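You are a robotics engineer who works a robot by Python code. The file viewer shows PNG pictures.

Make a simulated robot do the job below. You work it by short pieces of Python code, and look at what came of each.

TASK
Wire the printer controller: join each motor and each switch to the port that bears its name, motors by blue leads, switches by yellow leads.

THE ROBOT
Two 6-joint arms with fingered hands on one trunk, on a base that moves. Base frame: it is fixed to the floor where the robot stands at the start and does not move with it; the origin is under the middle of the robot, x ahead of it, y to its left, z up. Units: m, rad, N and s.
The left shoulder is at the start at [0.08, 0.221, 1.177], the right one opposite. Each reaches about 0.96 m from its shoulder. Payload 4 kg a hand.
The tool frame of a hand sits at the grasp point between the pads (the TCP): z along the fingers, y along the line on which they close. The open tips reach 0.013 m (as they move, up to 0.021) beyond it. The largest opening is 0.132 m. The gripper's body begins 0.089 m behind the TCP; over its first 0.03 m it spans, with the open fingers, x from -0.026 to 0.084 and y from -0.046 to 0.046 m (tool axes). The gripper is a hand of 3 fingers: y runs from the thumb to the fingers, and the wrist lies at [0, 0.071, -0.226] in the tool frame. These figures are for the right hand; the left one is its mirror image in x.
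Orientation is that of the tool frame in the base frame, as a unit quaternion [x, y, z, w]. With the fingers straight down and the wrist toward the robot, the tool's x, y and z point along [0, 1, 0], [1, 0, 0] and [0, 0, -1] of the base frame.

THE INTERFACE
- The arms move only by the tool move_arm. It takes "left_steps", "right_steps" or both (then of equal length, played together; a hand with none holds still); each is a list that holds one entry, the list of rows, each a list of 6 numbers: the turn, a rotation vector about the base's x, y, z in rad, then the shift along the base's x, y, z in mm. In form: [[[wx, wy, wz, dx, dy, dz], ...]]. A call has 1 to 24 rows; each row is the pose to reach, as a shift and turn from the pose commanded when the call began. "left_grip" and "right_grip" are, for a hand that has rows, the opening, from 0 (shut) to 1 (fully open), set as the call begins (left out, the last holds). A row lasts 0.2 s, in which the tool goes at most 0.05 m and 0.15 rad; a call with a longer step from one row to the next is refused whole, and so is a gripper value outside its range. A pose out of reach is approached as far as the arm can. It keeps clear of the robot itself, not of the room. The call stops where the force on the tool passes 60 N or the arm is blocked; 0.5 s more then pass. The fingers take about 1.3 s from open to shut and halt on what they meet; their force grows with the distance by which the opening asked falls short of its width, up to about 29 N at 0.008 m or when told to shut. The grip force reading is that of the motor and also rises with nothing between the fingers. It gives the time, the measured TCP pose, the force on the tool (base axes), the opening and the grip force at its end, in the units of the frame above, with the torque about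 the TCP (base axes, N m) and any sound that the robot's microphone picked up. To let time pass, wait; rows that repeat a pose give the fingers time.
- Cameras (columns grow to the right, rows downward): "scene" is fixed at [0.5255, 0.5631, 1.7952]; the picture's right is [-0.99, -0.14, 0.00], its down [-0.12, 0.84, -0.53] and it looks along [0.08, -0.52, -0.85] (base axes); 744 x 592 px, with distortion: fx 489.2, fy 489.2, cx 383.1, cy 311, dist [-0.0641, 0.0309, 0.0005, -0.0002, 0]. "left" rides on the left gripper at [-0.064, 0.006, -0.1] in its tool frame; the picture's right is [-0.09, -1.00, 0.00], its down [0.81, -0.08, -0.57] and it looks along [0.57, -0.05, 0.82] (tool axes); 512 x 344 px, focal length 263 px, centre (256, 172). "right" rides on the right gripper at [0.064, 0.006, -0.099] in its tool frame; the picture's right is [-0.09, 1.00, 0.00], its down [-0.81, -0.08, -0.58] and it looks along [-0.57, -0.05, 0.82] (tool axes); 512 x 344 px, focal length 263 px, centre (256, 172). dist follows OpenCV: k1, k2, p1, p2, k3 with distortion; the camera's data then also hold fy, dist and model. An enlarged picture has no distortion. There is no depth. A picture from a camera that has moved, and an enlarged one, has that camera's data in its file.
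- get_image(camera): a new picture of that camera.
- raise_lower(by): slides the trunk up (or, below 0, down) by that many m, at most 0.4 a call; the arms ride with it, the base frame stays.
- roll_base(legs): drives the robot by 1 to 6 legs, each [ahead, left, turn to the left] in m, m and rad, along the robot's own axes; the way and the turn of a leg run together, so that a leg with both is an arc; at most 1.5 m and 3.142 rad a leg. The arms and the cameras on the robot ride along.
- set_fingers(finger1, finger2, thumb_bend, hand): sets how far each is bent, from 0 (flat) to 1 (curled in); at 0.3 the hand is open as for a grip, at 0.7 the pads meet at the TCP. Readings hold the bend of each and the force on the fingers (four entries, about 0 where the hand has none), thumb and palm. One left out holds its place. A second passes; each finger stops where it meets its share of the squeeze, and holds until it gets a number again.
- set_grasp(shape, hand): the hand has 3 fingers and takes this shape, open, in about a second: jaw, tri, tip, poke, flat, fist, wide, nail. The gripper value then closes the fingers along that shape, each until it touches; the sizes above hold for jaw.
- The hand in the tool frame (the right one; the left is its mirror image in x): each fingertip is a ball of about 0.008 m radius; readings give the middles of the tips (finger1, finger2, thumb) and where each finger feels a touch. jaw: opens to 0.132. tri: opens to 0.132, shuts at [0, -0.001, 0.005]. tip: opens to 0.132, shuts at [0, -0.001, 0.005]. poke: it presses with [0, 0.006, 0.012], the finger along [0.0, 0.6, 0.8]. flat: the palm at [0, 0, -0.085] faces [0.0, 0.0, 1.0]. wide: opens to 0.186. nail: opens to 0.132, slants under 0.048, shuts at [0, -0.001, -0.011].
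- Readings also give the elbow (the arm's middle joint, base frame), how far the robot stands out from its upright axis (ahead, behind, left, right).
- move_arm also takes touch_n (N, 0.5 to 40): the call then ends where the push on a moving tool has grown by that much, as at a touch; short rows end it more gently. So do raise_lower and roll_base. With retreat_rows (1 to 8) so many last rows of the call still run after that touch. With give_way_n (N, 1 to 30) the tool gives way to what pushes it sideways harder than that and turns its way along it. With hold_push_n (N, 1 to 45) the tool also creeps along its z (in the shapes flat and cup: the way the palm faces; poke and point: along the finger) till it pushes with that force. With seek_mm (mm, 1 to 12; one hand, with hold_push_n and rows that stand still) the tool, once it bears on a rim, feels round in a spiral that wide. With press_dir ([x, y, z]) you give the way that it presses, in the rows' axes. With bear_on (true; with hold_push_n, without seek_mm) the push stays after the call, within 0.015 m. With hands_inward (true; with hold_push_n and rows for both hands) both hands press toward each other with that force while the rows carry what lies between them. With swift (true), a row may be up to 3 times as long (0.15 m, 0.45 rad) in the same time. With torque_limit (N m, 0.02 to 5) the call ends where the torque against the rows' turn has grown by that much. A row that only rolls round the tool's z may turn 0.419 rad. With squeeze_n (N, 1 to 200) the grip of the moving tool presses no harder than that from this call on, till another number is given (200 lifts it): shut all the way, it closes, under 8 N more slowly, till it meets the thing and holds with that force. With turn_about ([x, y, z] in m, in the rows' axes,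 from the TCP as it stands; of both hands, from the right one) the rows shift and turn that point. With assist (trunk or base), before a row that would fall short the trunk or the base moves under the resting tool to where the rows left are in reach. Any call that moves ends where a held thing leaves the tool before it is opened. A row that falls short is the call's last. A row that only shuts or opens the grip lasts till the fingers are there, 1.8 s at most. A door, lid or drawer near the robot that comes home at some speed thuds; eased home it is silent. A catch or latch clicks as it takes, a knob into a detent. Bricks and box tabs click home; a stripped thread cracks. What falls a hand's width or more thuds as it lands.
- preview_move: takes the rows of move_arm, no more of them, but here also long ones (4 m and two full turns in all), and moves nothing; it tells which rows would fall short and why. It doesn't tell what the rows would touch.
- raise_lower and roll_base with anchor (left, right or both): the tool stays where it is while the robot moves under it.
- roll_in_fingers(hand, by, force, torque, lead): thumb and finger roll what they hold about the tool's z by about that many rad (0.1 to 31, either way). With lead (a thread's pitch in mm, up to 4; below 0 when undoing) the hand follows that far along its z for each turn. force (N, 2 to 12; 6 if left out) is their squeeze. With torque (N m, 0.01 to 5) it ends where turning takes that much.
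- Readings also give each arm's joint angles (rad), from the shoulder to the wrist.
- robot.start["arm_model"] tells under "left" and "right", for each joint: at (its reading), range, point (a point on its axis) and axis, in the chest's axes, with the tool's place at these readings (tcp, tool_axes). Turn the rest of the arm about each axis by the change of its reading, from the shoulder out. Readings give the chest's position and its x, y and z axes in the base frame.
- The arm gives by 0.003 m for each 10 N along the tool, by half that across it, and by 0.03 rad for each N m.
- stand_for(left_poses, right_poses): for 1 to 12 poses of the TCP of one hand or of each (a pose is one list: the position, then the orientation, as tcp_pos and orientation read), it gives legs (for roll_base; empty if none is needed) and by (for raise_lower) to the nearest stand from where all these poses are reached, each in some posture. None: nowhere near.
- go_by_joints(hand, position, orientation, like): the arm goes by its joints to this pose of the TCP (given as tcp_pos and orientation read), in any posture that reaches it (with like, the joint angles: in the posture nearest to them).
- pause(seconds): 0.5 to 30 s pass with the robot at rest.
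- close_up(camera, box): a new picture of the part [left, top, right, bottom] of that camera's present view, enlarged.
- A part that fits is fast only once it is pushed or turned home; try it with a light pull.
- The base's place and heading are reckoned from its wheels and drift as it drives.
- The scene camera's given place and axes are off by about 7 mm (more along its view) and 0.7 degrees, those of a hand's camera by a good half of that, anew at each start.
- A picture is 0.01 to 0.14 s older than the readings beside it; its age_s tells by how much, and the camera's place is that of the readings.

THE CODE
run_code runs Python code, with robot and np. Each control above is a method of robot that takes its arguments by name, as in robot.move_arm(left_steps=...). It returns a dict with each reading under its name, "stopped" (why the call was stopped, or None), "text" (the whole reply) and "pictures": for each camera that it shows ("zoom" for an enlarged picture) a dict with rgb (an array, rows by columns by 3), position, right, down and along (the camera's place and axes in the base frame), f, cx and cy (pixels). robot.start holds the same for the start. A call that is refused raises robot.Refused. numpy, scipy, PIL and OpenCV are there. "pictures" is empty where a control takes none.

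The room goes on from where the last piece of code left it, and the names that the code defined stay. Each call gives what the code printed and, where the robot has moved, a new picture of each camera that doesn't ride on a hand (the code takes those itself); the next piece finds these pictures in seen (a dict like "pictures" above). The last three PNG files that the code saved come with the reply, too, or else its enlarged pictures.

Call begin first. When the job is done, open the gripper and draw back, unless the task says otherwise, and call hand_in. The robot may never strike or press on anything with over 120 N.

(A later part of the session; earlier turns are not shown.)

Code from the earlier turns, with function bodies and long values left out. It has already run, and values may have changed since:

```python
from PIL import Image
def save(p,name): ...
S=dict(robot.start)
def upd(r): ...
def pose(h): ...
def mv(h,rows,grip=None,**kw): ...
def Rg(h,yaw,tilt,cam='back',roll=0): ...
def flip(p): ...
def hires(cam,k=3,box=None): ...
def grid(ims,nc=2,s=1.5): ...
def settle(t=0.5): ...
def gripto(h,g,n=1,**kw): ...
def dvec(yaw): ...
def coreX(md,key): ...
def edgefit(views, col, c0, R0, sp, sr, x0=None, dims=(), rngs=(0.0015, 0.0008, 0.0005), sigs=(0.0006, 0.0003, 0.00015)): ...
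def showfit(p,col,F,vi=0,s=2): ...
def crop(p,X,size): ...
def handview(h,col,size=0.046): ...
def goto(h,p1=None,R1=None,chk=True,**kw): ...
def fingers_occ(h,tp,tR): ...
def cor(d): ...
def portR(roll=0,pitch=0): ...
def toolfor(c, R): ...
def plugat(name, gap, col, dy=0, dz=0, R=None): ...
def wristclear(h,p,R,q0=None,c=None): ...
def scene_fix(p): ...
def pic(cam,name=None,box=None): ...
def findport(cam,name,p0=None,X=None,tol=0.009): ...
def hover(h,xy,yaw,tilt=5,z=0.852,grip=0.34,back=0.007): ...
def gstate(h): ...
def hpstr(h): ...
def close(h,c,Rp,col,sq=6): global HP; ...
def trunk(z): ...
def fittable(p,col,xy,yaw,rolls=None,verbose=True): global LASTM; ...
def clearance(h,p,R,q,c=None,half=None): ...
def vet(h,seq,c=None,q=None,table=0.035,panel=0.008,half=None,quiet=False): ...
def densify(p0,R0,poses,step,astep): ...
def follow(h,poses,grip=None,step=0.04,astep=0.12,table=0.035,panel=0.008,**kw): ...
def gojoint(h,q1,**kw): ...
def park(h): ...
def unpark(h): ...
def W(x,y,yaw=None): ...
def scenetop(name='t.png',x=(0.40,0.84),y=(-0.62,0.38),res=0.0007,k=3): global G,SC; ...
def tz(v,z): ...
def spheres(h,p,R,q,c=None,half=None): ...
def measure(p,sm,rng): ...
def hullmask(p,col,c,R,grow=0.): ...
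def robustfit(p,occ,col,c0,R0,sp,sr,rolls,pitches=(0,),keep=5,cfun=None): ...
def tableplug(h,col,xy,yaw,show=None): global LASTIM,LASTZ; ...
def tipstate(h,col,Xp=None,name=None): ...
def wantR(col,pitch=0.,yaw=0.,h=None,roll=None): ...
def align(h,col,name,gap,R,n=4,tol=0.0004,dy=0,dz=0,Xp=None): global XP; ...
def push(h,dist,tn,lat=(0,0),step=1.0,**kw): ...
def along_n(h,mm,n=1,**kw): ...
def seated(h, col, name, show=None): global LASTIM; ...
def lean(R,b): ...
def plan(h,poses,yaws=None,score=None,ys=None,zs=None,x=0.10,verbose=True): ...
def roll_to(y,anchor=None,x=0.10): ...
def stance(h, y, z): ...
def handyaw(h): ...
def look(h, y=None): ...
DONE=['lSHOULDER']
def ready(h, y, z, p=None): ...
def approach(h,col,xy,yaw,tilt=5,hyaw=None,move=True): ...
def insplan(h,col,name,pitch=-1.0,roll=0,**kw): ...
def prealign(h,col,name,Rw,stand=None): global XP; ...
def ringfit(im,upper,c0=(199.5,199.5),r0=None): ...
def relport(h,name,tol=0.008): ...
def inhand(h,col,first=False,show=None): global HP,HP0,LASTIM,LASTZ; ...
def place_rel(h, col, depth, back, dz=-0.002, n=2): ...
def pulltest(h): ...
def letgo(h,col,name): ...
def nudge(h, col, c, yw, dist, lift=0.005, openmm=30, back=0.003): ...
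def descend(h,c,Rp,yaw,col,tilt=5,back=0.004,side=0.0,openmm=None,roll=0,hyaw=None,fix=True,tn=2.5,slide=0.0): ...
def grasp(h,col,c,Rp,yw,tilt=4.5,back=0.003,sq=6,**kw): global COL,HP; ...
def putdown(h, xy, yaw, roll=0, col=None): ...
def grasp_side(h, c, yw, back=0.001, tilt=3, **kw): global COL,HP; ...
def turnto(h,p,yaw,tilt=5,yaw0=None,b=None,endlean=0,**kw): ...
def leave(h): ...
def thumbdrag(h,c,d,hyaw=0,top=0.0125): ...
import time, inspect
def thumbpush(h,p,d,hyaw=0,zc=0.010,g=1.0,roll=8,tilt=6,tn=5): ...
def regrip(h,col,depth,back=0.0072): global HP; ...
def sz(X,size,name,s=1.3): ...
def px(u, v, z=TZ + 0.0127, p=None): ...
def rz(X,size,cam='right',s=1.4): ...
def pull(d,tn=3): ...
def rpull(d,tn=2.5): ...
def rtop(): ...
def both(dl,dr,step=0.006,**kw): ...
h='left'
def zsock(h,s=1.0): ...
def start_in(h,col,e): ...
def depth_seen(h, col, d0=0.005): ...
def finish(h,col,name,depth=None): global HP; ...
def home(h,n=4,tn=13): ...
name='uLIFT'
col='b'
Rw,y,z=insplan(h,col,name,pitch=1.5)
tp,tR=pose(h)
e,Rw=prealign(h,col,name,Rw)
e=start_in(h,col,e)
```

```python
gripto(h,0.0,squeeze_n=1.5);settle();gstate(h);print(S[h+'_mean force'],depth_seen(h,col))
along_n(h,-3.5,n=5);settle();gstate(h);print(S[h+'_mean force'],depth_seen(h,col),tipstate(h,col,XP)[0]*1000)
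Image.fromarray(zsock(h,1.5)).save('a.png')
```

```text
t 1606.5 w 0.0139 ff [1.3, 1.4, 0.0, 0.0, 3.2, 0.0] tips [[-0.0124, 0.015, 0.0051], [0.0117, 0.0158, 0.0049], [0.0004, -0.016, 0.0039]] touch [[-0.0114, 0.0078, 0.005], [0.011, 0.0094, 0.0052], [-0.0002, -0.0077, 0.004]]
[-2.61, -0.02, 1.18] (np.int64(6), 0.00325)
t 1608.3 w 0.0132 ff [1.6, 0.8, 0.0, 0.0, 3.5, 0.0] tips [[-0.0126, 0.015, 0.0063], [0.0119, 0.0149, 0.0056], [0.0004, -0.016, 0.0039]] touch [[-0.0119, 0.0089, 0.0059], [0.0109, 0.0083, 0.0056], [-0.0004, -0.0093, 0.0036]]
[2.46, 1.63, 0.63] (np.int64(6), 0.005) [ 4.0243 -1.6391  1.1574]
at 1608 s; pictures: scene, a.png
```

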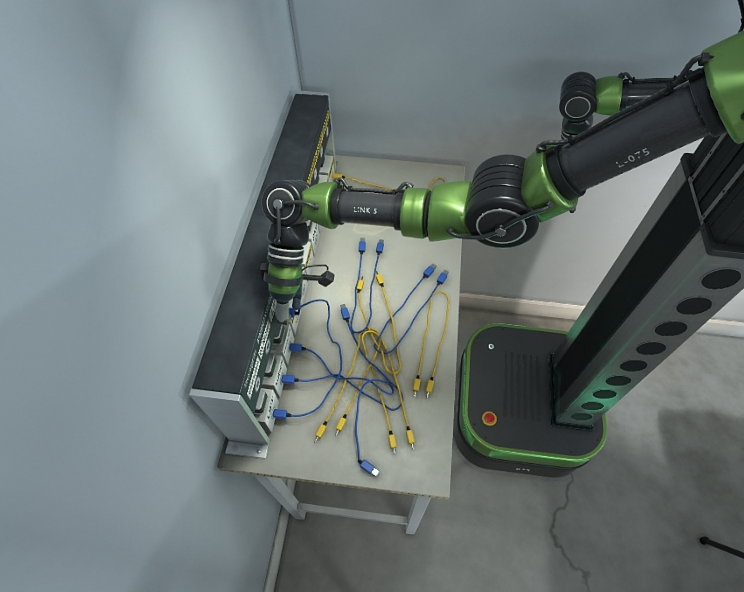

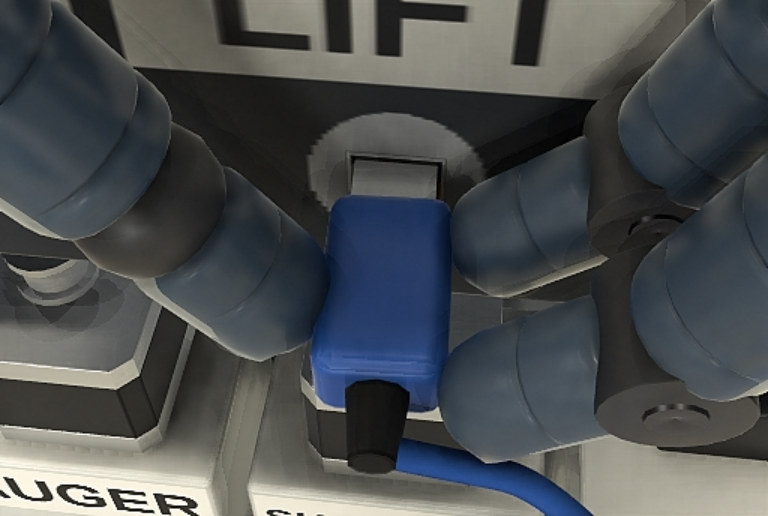

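```python
mv(h,[[0,0,0,2.2,0.6,0]]);settle();print(S[h+'_mean force'])
print(finish(h,col,name),DONE)
```

```text
[-0.15, 0.02, 1.38]
depth after opening 6 0.005
t 1614.8 w 0.0099 ff [5.3, 6.1, 0.1, 0.1, 11.3, 0.0] tips [[-0.0114, 0.0088, 0.0049], [0.0125, 0.0148, 0.0048], [-0.0004, -0.0147, 0.0045]] touch [[-0.0088, 0.0045, 0.0042], [0.012, 0.0092, 0.0045], [-0.0005, -0.0076, 0.0038]]
push stop [] tip [ 7.4  0.3 -2.4] F [-6.01, -0.41, 1.05] ff [8.5, 8.3, 0.0, 0.0, 15.8, 0.1] w 0.0094 touch [[-0.008, 0.0051, 0.004], [0.0119, 0.0091, 0.0053], [-0.0001, -0.008, 0.0043]]
push full [] tip [ 8.2 -1.  -2.2] F [-14.45, -0.22, 1.43] ff [10.5, 8.2, 0.0, 0.0, 16.4, 0.0] w 0.0094 touch [[-0.0088, 0.0049, 0.0043], [0.0118, 0.0092, 0.005], [-0.0004, -0.0082, 0.0043]]
push stop ['heard: snap'] tip [11.7  0.5 -1.1] F [-6.87, -0.39, 2.23] ff [9.1, 8.6, 0.0, 0.0, 15.8, 0.0] w 0.0094 touch [[-0.0083, 0.0053, 0.004], [0.0118, 0.0093, 0.0052], [-0.0002, -0.0078, 0.0041]]
snap True (np.int64(6), 0.01275)
pull [-2.7, -1.5, 2.0]
True ['lSHOULDER', 'lEMPTY', 'lAUGER', 'lLIFT', 'uLIFT']
at 1635 s; pictures: scene, a.png
```

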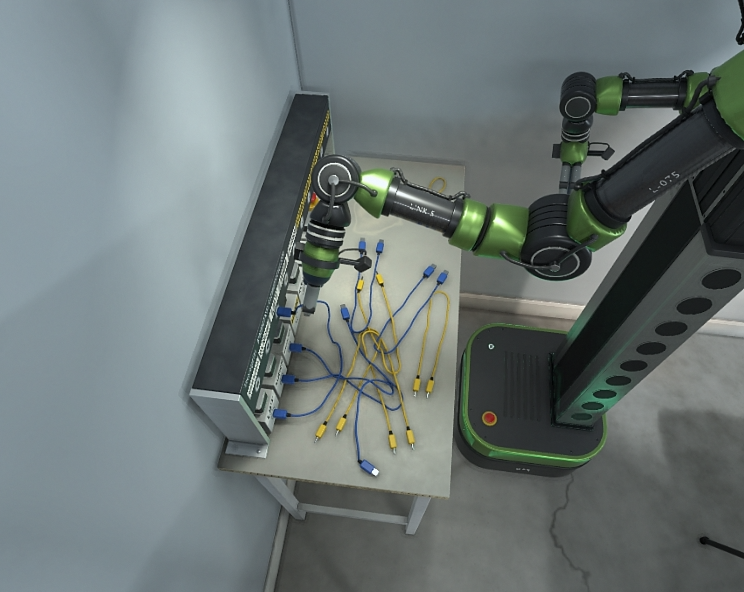

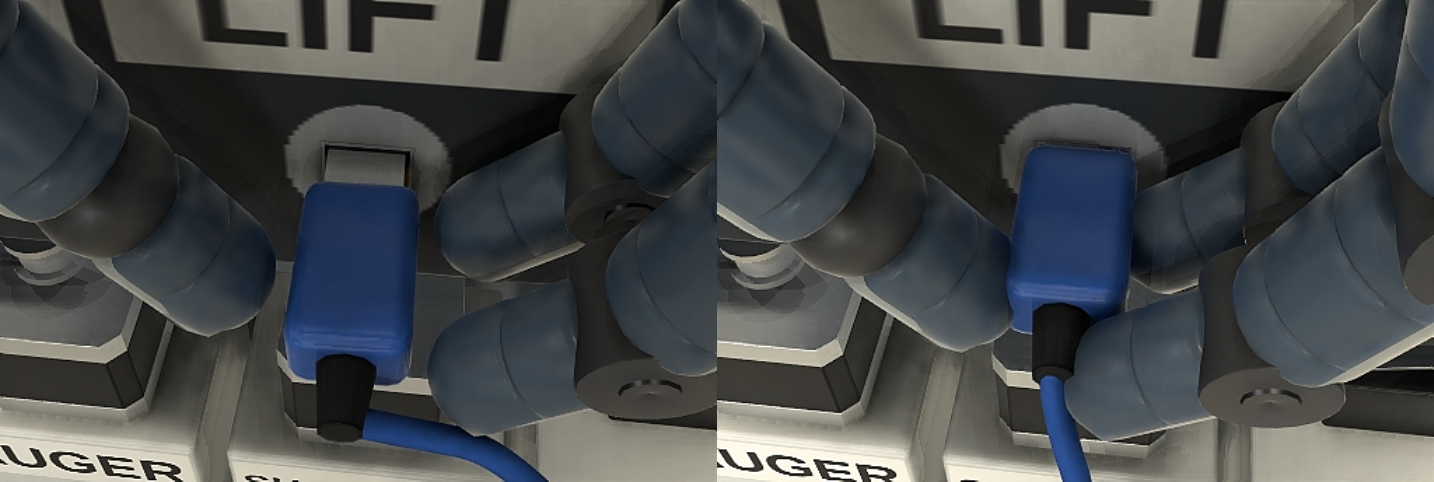

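```python
tp,tR=pose(h);follow(h,[([0.66,0.10,1.04],Rg(h,0,24))],panel=0.002)
xw=(0.584,0.321);xy,yy=W(*xw,158)
y,z=plan(h,[(np.r_[xy,zz],Rg(h,yy,5)) for zz in(0.815,0.86,0.9)],yy)
roll_to(y);gripto(h,0.9);tp,tR=pose(h);follow(h,[([0.66,min(tp[1],0.27),1.04],Rg(h,0,26))]);look(h);gripto(h,0.36)
xy,yy=W(*xw,158)
turnto(h,np.r_[xy,0.92+S['chest position'][2]-z],yy,5);trunk(z)
follow(h,[(np.r_[xy,0.857]-0.003*dvec(yy),Rg(h,yy,5))],table=0.02,panel=0.003);settle()
c,Rp,yw=tableplug(h,'b',xy,yy,show='a.png');save(flip(pic(h)),'b.png')
```

```text
stance y 0.19 z 1.58 margin 0.33 [-0.09  0.23  0.    1.16  0.64 -1.68  1.29]
loc 1 ports; d [ 0.0033 -0.0016 -0.0013  0.0003  0.      0.      0.    ] med res mm 0.0
table fit q 0.74 out 0.003 [0.5895 0.3119 0.8089] yaw,pitch(down),roll [152.5   3.1  -1.3]
at 1655 s; pictures: scene, a.png, b.png
```

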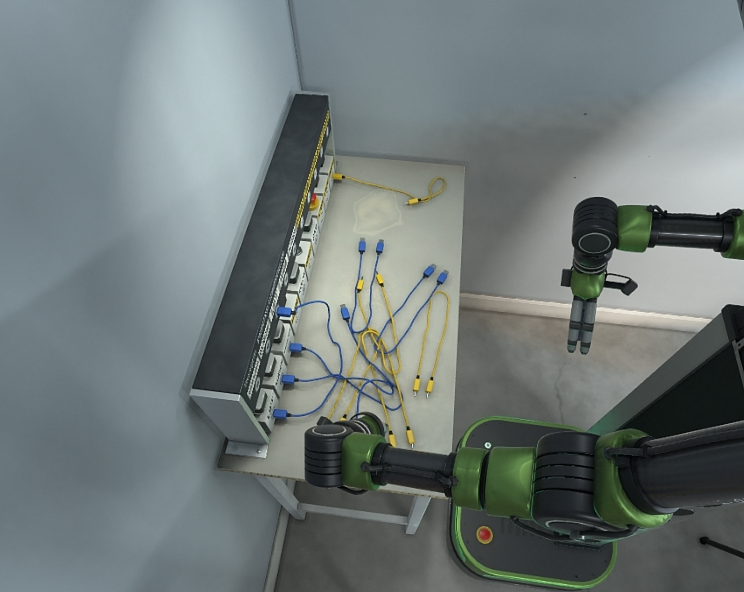

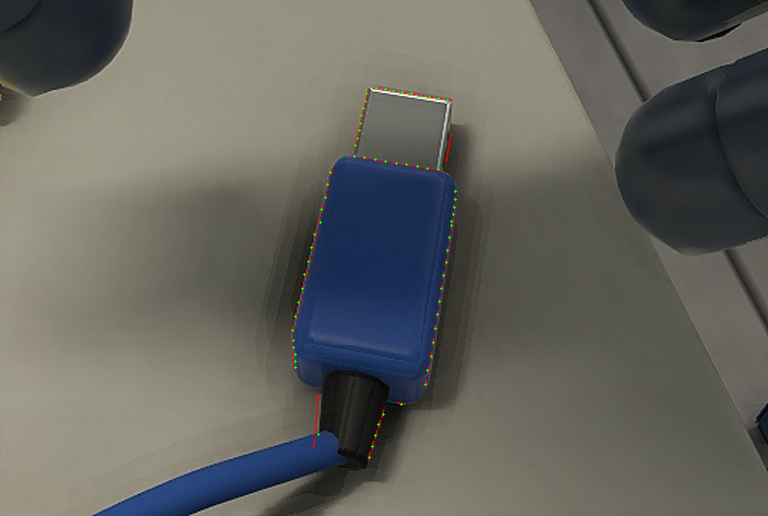

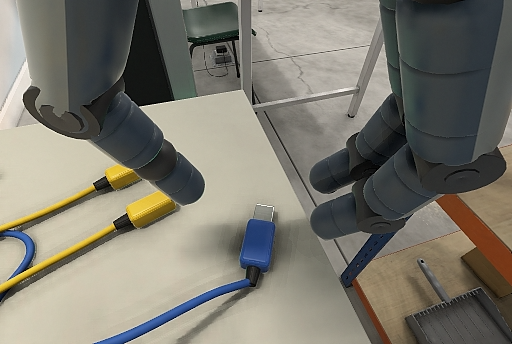

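```python
grasp(h,'b',c,Rp,yw,back=0.004)
tp,tR=pose(h);follow(h,[(tp+[0.005,-0.02,0.11],tR)],table=0.015,step=0.015)
turnto(h,[0.68,0.29,1.03],0,22,step=0.015,astep=0.09);settle();gstate(h)
name='uSHOULDER';col='b'
Rw,y,z=insplan(h,col,name,pitch=1.5)
stance(h,y,z);scenetop('t.png',x=(0.43,0.81),y=(-0.12,0.36),res=0.0004)
```

```text
down: err [-0.1  0.2] z-TZ 13.3 F [0.1, -0.18, 1.03] [1.3, 0.0, 0.1, 0.0, 0.1, 0.0] touched
t 1669.7 w 0.0131 ff [1.9, 2.1, 0.1, 0.0, 3.9, 0.1] tips [[-0.0122, 0.0163, 0.0045], [0.0126, 0.0155, 0.0043], [-0.0011, -0.0144, 0.0039]] touch [[-0.0096, 0.0102, 0.0047], [0.0104, 0.0091, 0.0052], [0.0005, -0.0071, 0.0042]]
q 0.66 out 0.000 in hand: fwd,left,up [ 1.8 -1.8 -6.8] yaw 2.6 pitch(down) 7.9 roll 1.3
t 1682.1 w 0.013 ff [1.9, 2.0, 0.0, 0.0, 3.8, 0.1] tips [[-0.0122, 0.0163, 0.0045], [0.0126, 0.0155, 0.0043], [-0.0011, -0.0144, 0.0039]] touch [[-0.0091, 0.0104, 0.0052], [0.0112, 0.0089, 0.0054], [0.0, -0.0072, 0.0044]]
stance y 0.04 z 1.58 margin 0.35 [-0.16  0.54  0.    0.93 -0.7  -1.46 -1.3 ]
{'e': np.float64(0.0), 'm': np.float64(0.55), 'wrist': np.float64(0.0174), 'wz': np.float64(1.208), 'palm': np.float64(0.0142), 'q': array([-0.16,  0.54,  0.  ,  0.93, -0.7 , -1.46, -1.3 ])}
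at 1687 s; pictures: scene, a.png, t.png
```

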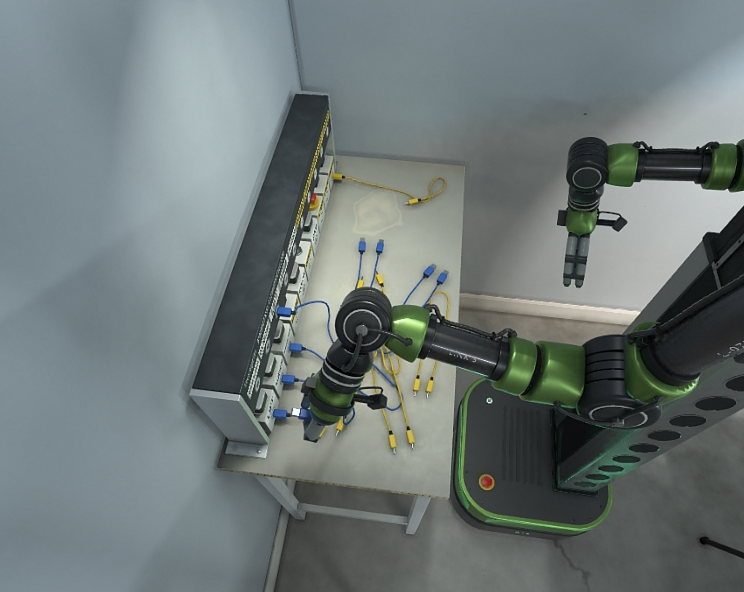

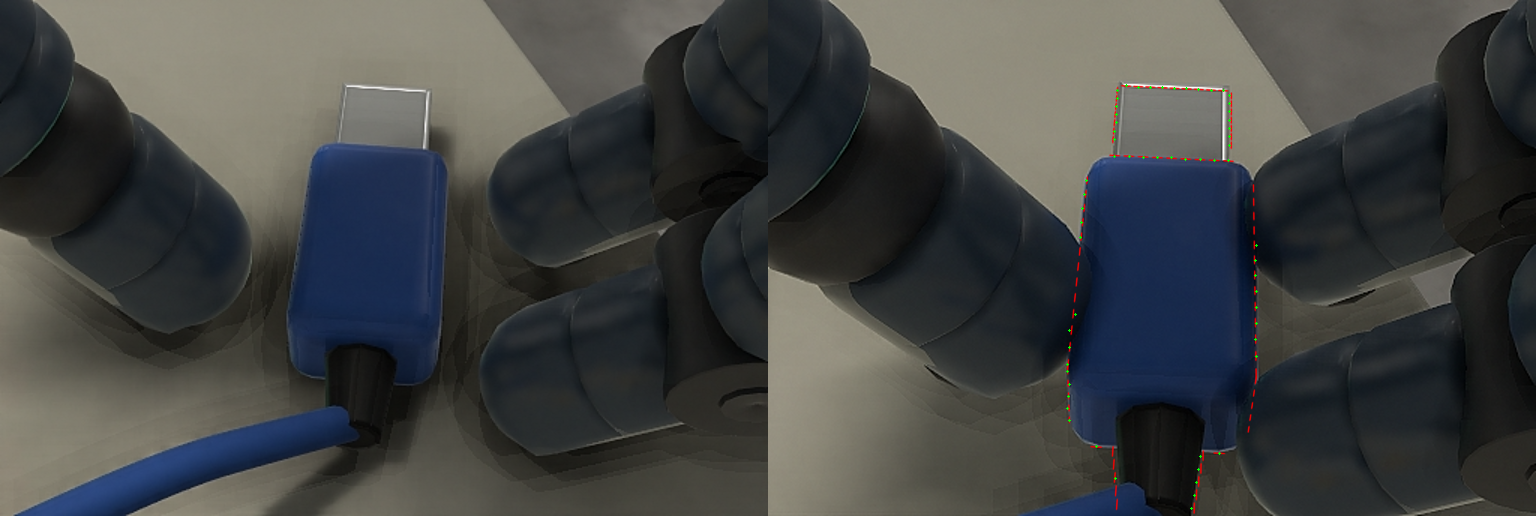

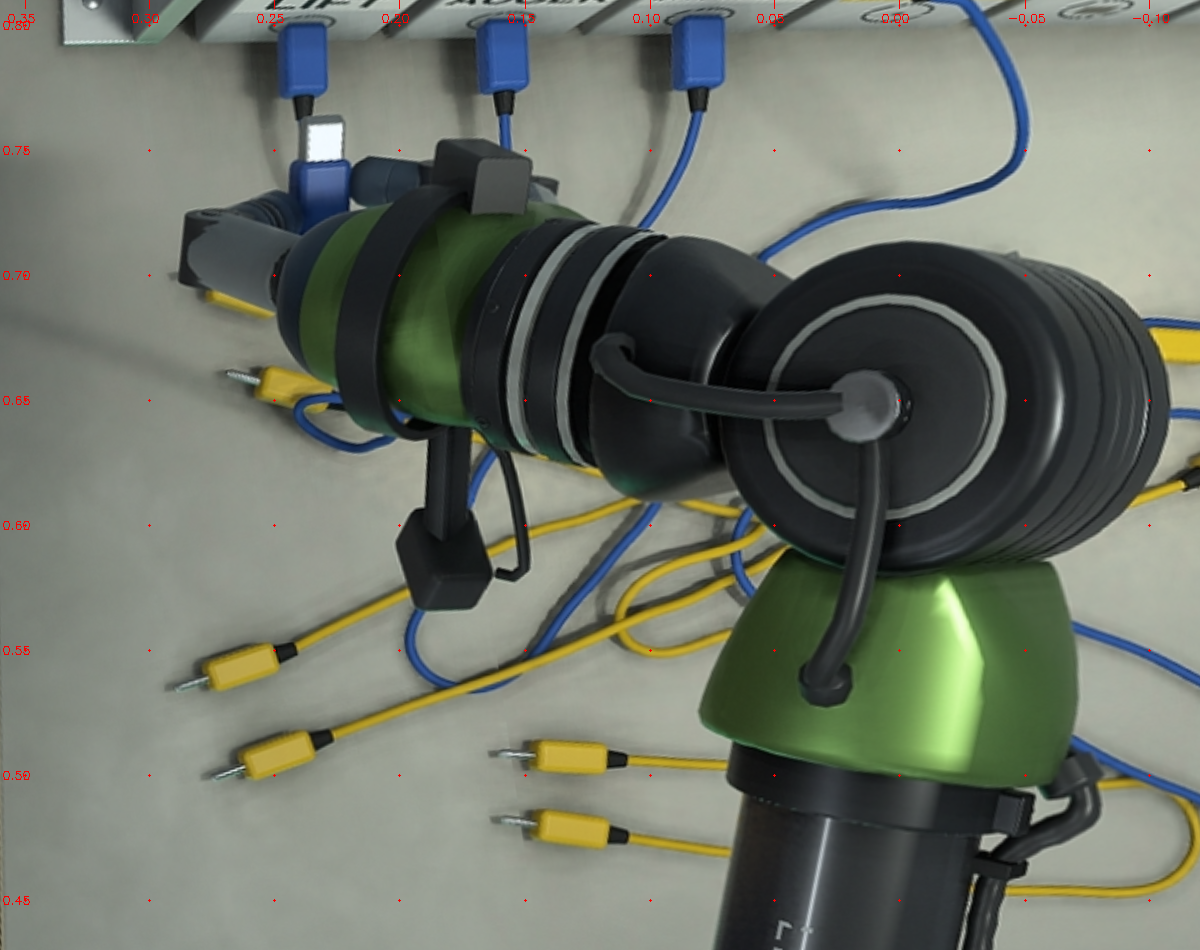

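```python
gripto(h,0.0,squeeze_n=7)
turnto(h,[0.77,0.33,1.10],0,32,step=0.012,astep=0.06,panel=0.004);settle();print(S[h+'_mean force'])
turnto(h,[0.755,0.25,1.0],0,14,step=0.012,astep=0.06,panel=0.004);settle()
scenetop('t.png',x=(0.43,0.81),y=(-0.12,0.36),res=0.0004);save(flip(hires(h,2)),'b.png')
```

```text
[0.4, -0.13, -0.24]
at 1694 s; pictures: scene, t.png, b.png
```

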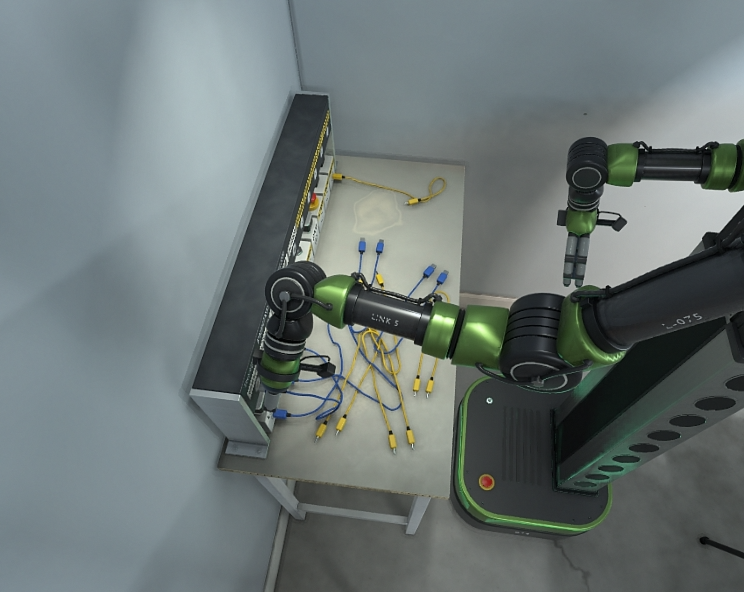

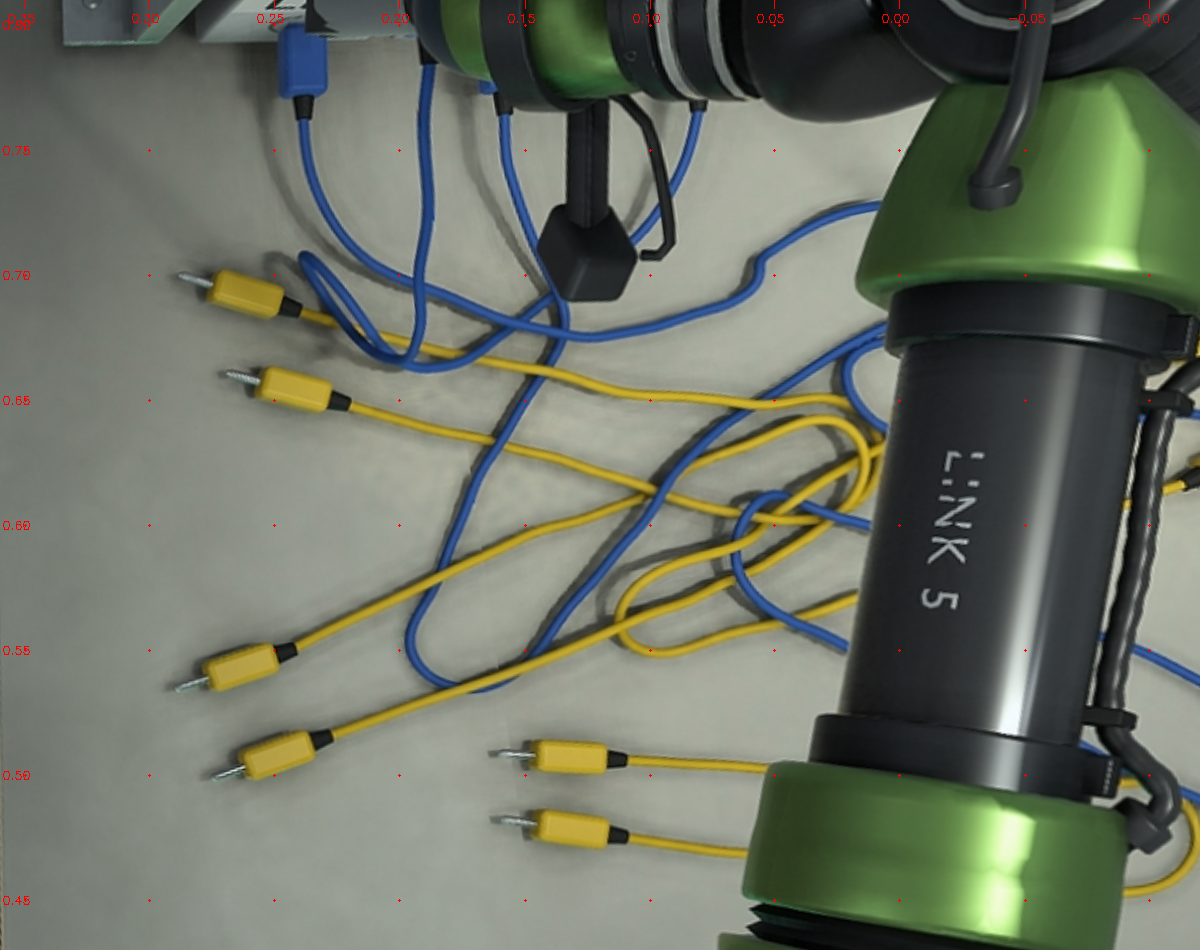

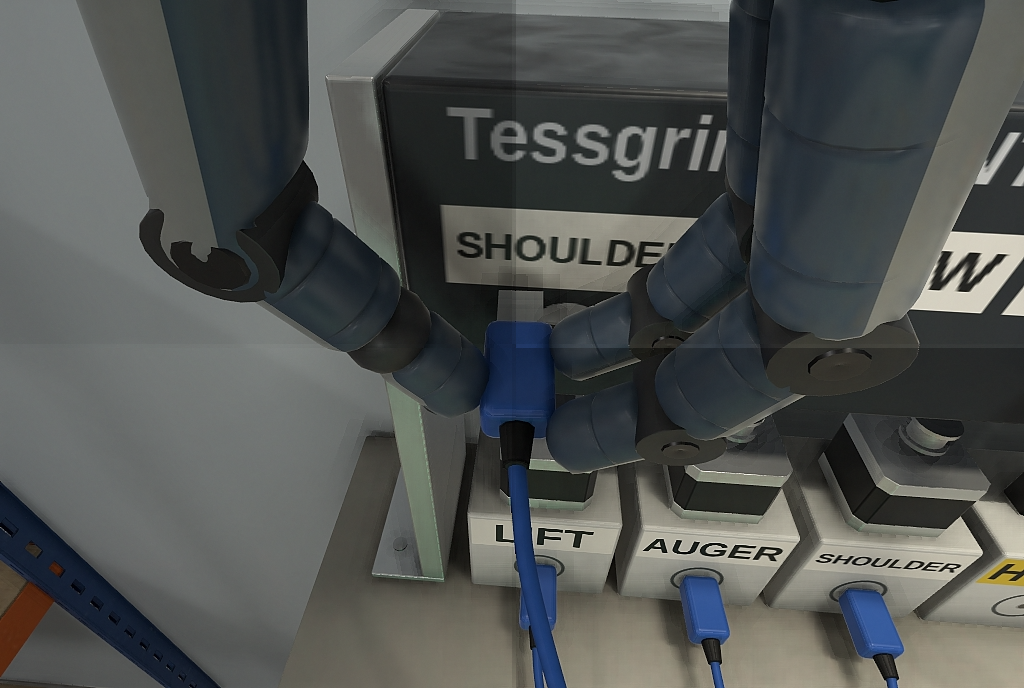

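```python
inhand(h,col);Rw=wantR(col,pitch=1.0,h=h)
e,Rw=prealign(h,col,name,Rw)
a=zsock(h,1.5);b=LASTIM
if np.abs(e[1:]).max()<0.001: e=start_in(h,col,e)
print(depth_seen(h,col))
Image.fromarray(grid([a,b,zsock(h,1.5),a*0],2,1)).save('a.png')
```

```text
q 0.64 out 0.023 in hand: fwd,left,up [ 1.6 -1.9 -6.8] yaw 2.9 pitch(down) 3.1 roll 0.2
loc 2 ports; d [ 0.0031  0.0011 -0.0017 -0.001  -0.     -0.0001 -0.0001] med res mm 0.001
q 0.63 out 0.023 in hand: fwd,left,up [ 2.  -1.9 -6.9] yaw 3.4 pitch(down) 4.0 roll 1.2
q 0.67 out 0.021 in hand: fwd,left,up [ 2.  -1.9 -6.9] yaw 2.9 pitch(down) 4.0 roll 0.7
  seen [1.4 0.6 2.9] tip rel [-17.4  -1.6  -2.8] ypr [-0.1 -1.6 -0.4]
  seen [1.3 1.3 2.3] tip rel [-10.6   0.   -0.7] ypr [-0.2 -0.6 -0.1]
q 0.63 out 0.032 in hand: fwd,left,up [ 2.1 -1.8 -7. ] yaw 3.0 pitch(down) 4.0 roll 1.1
  seen [1.3 1.3 2.3] tip rel [-10.5   0.1  -0.8] ypr [-0.1 -0.5  0.3]
  seen [1.3 1.4 1.7] tip rel [-11.1   0.6   1.6] ypr [ 0.  -1.  -0.2]
  seen [1.3 0.7 3.5] tip rel [-10.2  -0.6  -1.1] ypr [-0.1 -1.  -0.1]
(np.int64(0), 0.006)
at 1702 s; pictures: scene, a.png
```

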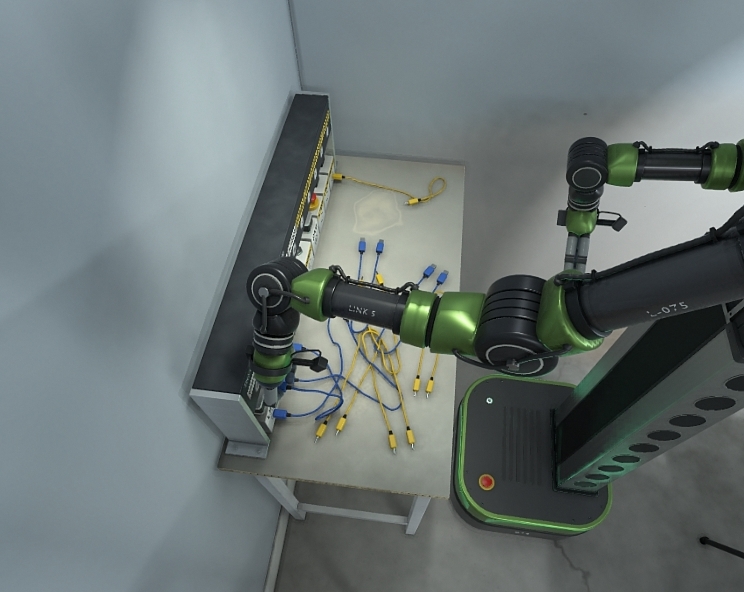

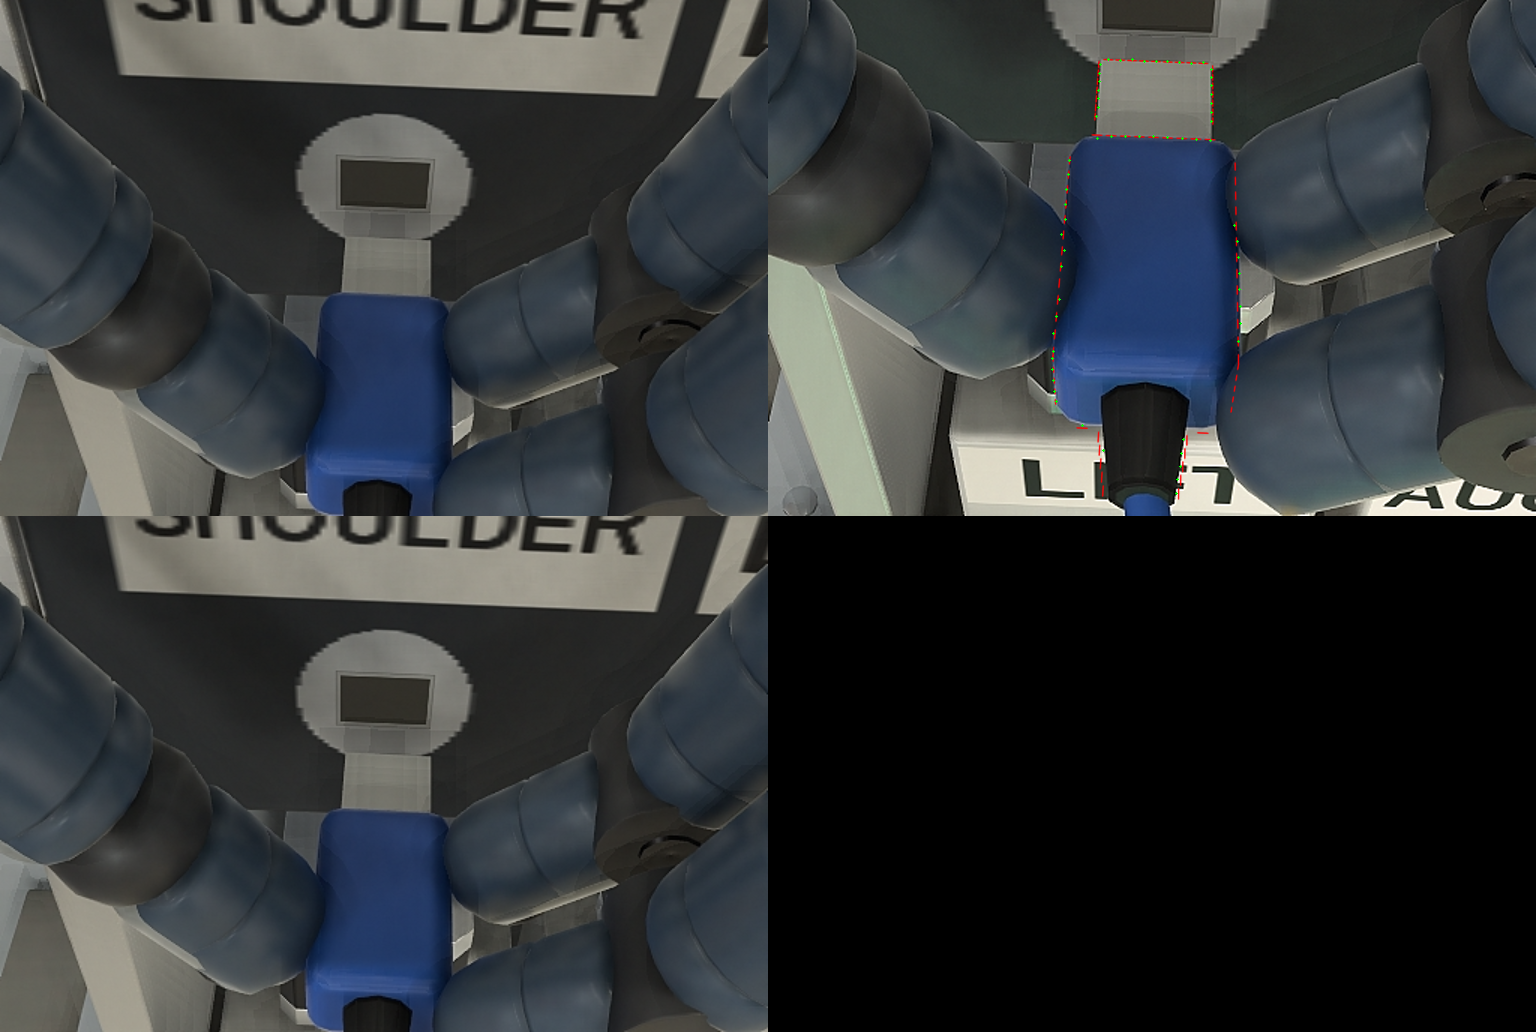

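```python
e=start_in(h,col,e);print(depth_seen(h,col));Image.fromarray(zsock(h,1.5)).save('a.png')
```

```text
push stop [] tip [6.4 0.5 0.7] F [-1.88, -0.01, -0.24] ff [2.4, 2.0, 0.1, 0.0, 4.3, 0.0] w 0.0136 touch [[-0.0086, 0.0094, 0.0061], [0.0112, 0.0093, 0.0046], [0.0003, -0.0074, 0.0038]]
push full [] tip [11.5 -1.1 -1.1] F [-9.76, -0.27, 1.13] ff [5.9, 4.5, 0.0, 0.0, 9.5, 0.1] w 0.0139 touch [[-0.0099, 0.0098, 0.0049], [0.0108, 0.0093, 0.0052], [-0.0004, -0.007, 0.0036]]
(np.int64(6), 0.00825)
at 1711 s; pictures: scene, a.png
```

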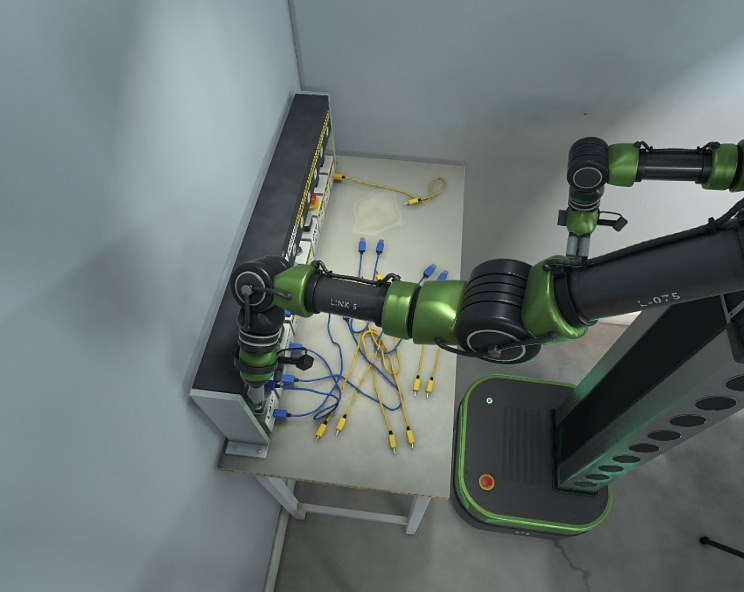

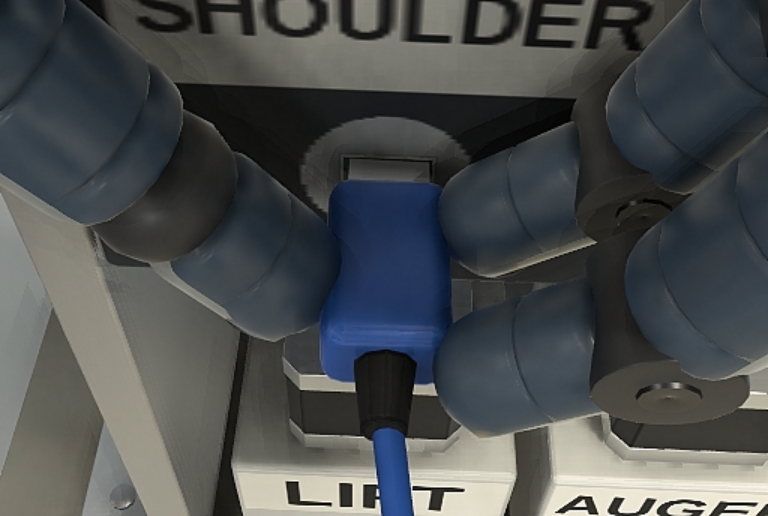

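```python
along_n(h,-2);settle()
ok=finish(h,col,name);print(ok,DONE)
if ok:
    tp,tR=pose(h);follow(h,[([0.66,0.25,1.05],Rg(h,0,24))],panel=0.002);park(h)
    scenetop('t.png',x=(0.43,0.81),y=(-0.27,0.36),res=0.00045,k=4)
```

```text
depth after opening 6 0.00725
t 1719.7 w 0.0124 ff [6.2, 6.6, 0.0, 0.1, 13.9, 0.0] tips [[-0.0121, 0.0104, 0.0056], [0.0125, 0.0155, 0.0052], [-0.0006, -0.0139, 0.0027]] touch [[-0.0111, 0.0045, 0.0046], [0.011, 0.0088, 0.0037], [-0.0008, -0.0078, 0.003]]
push stop [] tip [ 8.4  2.3 -2.6] F [-5.02, 0.69, 0.39] ff [6.7, 6.6, 0.0, 0.1, 15.0, 0.1] w 0.013 touch [[-0.0114, 0.004, 0.004], [0.011, 0.0097, 0.0038], [0.0002, -0.0084, 0.0019]]
push full [] tip [13.6  0.1 -3. ] F [-10.94, 0.68, -0.25] ff [7.2, 6.7, 0.0, 0.0, 15.6, 0.0] w 0.013 touch [[-0.0108, 0.0039, 0.005], [0.0108, 0.0083, 0.0042], [0.0006, -0.0077, 0.0028]]
push stop [] tip [12.9  0.6 -3. ] F [-7.13, 0.4, 0.39] ff [7.2, 6.6, 0.0, 0.0, 15.5, 0.1] w 0.013 touch [[-0.011, 0.0043, 0.0037], [0.011, 0.0091, 0.0036], [-0.0002, -0.0079, 0.003]]
push full [] tip [13.8 -0.7 -2.8] F [-14.71, -0.08, 0.73] ff [7.9, 6.6, 0.0, 0.0, 15.6, 0.1] w 0.013 touch [[-0.0106, 0.0056, 0.0041], [0.0113, 0.0091, 0.004], [0.0004, -0.0085, 0.003]]
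snap False (np.int64(6), 0.01275)
False ['lSHOULDER', 'lEMPTY', 'lAUGER', 'lLIFT', 'uLIFT']
at 1734 s; pictures: scene, a.png
```

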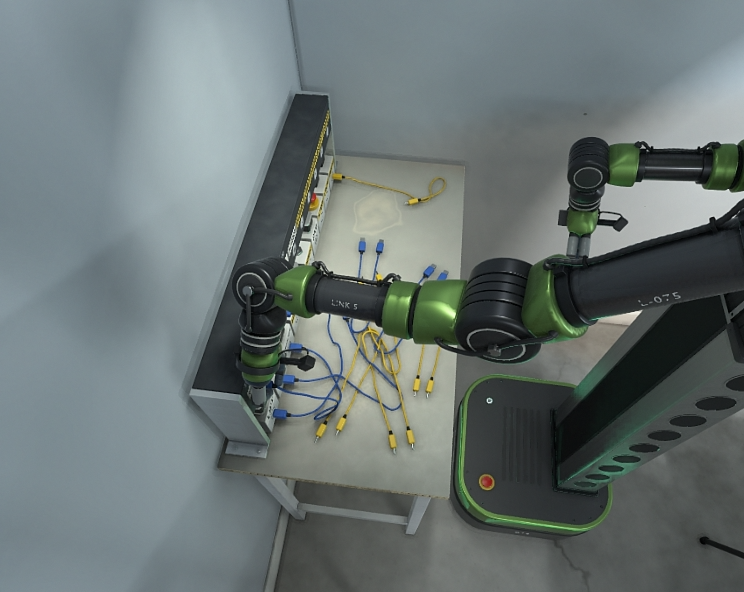

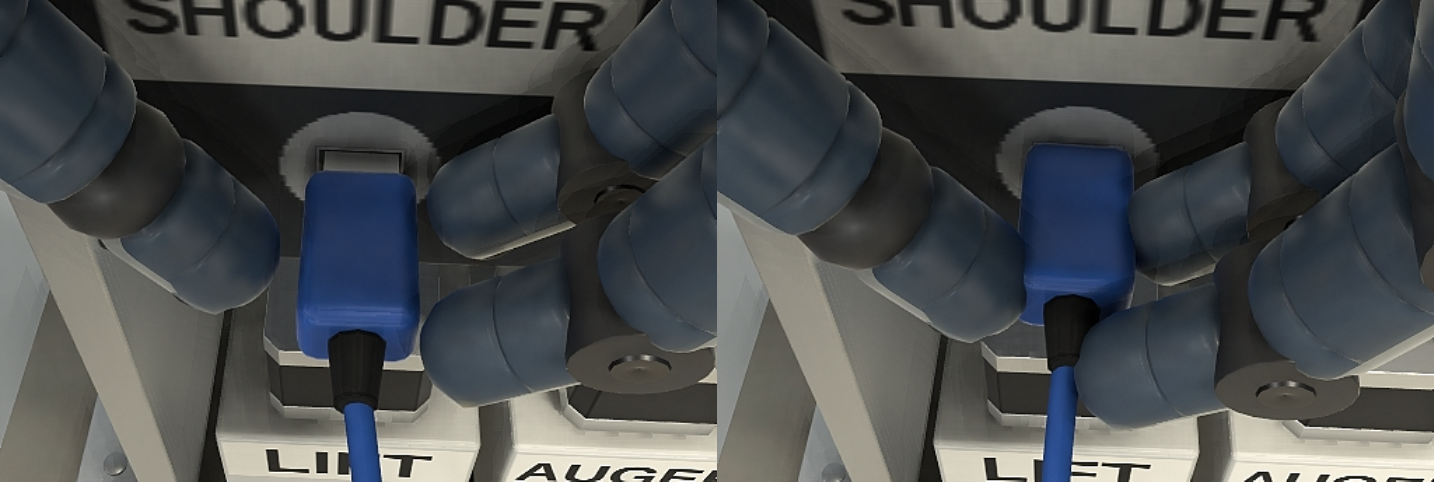

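```python
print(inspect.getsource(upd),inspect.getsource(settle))
_upd0=upd;SND=[]
def upd(r):
    for l in r.get('text','').split('\n'):
        if l.startswith('heard'): SND.append((r.get('time_s'),l));print('  SOUND',SND[-1])
    return _upd0(r)
n=portR()[:,0];out=[]
for i in range(12):
    f=np.array(S[h+'_mean force'])@n
    if f>5.5:break
    along_n(h,-max(0.7,min(2.5,-f*0.3)));settle();out.append((round(float(np.array(S[h+'_mean force'])@n),1),depth_seen(h,col)[1]))
print(out);Image.fromarray(zsock(h,1.5)).save('a.png')
```

```text
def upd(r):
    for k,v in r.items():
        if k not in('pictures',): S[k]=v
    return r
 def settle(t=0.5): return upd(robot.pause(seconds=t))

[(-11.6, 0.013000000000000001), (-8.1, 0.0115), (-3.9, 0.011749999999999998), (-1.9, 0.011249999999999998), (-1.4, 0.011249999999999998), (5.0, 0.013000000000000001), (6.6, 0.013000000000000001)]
at 1741 s; pictures: scene, a.png
```

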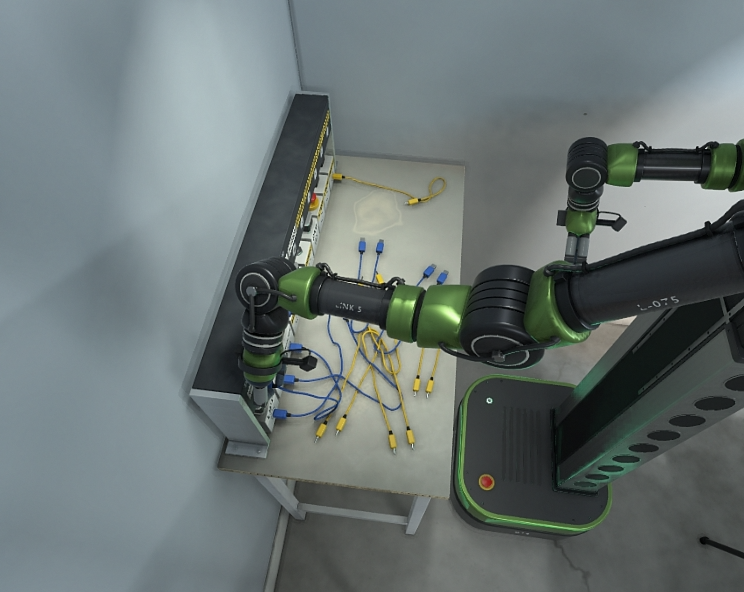

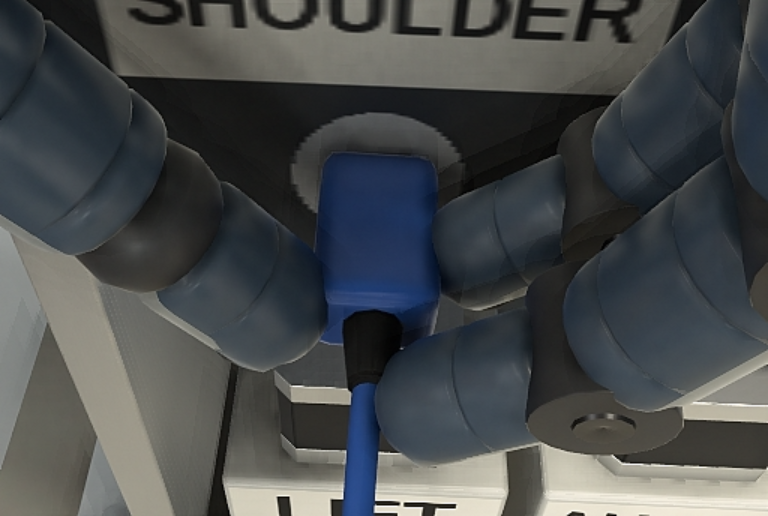

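```python
along_n(h,2.0);settle();print(S[h+'_mean force'])
letgo(h,col,name)
tp,tR=pose(h);follow(h,[([0.66,0.25,1.05],Rg(h,0,24))],panel=0.002);park(h)
scenetop('t.png',x=(0.43,0.81),y=(-0.27,0.36),res=0.00045,k=4);print(DONE,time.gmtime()[3:5])
```

```text
[1.84, 1.09, 0.13]
['lSHOULDER', 'lEMPTY', 'lAUGER', 'lLIFT', 'uLIFT', 'uSHOULDER'] (3, 58)
at 1758 s; pictures: scene, t.png
```

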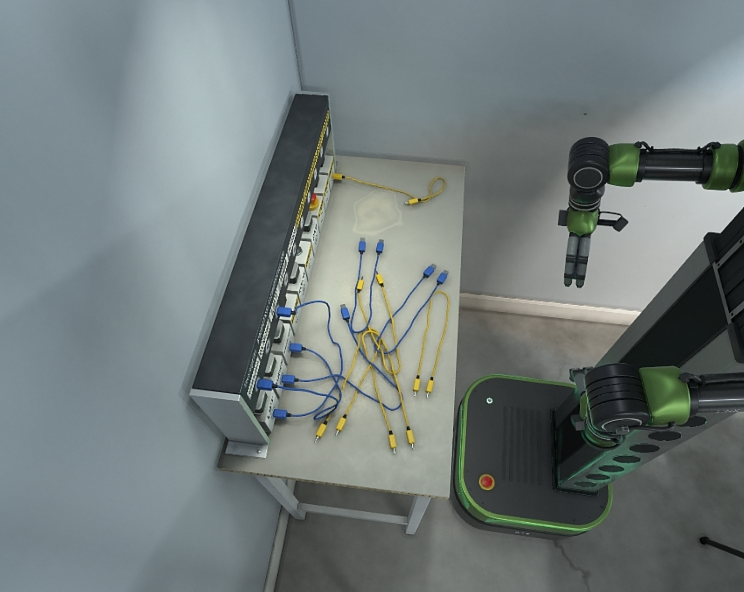

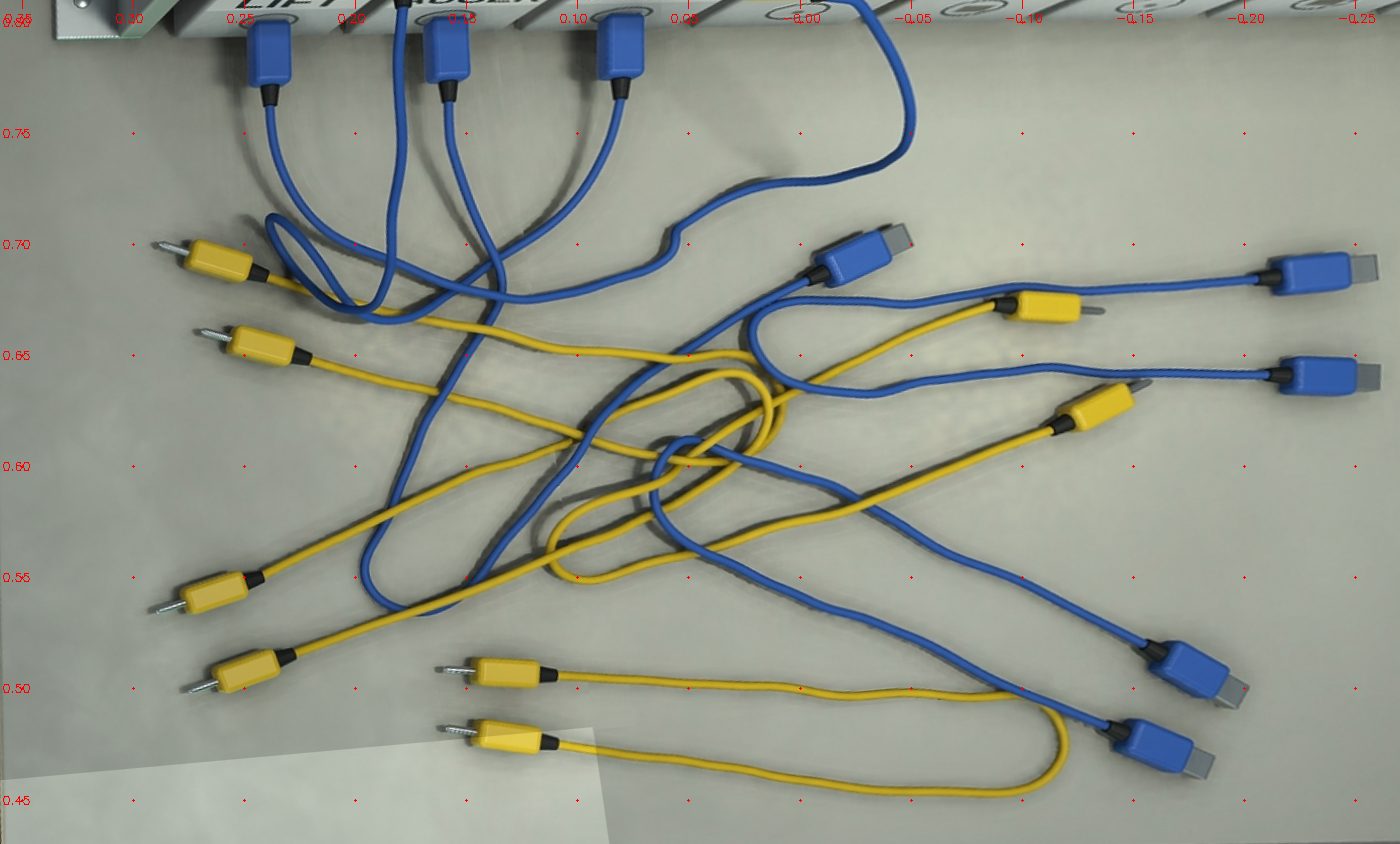

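```python
h='left';xw=(0.693,0.262);xy,yy=W(*xw,73);hy=yy-180
y,z=plan(h,[(np.r_[xy,zz],Rg(h,hy,8)) for zz in(0.815,0.86,0.9)]+[(np.array([0.58,0.27,0.85]),Rg(h,-70,8))],hy)
ready(h,y,z);gripto(h,0.3);xy,yy=W(*xw,73);hy=yy-180
zt=S['chest position'][2]
turnto(h,[0.62,0.31,0.92+zt-z],hy,10);trunk(z)
follow(h,[([0.64,0.31,0.865],Rg(h,hy,10)),(np.r_[xy+[0,0.03],0.857],Rg(h,hy,10))],table=0.02,panel=0.003,step=0.015);settle()
c,Rp,yw=tableplug(h,'y',xy,yy,show='a.png');save(flip(hires(h,2)),'b.png')
```

```text
stance y 0.49 z 1.38 margin 0.38 [-0.93  0.46  0.    1.26 -0.63 -1.4  -1.8 ]
Traceback (most recent call last):
  File "code61", line 58, in unpark
    gojoint(h,READY[h])
    ~~~~~~~^^^^^^^^^^^^
  File "code61", line 52, in gojoint
    return follow(h,[fk(h,q0+(q1-q0)*k/n)[:2] for k in range(1,n+1)],**kw)
  File "code61", line 39, in follow
    vet(h,seq,table=table,panel=panel,half=None if grip is None else max(grip*.066,S[h+'_width']/2)+.008)
    ~~~^^^^^^^^^^^^^^^^^^^^^^^^^^^^^^^^^^^^^^^^^^^^^^^^^^^^^^^^^^^^^^^^^^^^^^^^^^^^^^^^^^^^^^^^^^^^^^^^^^
  File "code61", line 28, in vet
    if bad: raise RuntimeError('too close %s %s'%(h,bad))
            ^^^^^^^^^^^^^^^^^^^^^^^^^^^^^^^^^^^^^^^^^^^^^
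RuntimeError: too close left {'shelf': np.float64(-0.048)}
at 1761 s; pictures: scene
```

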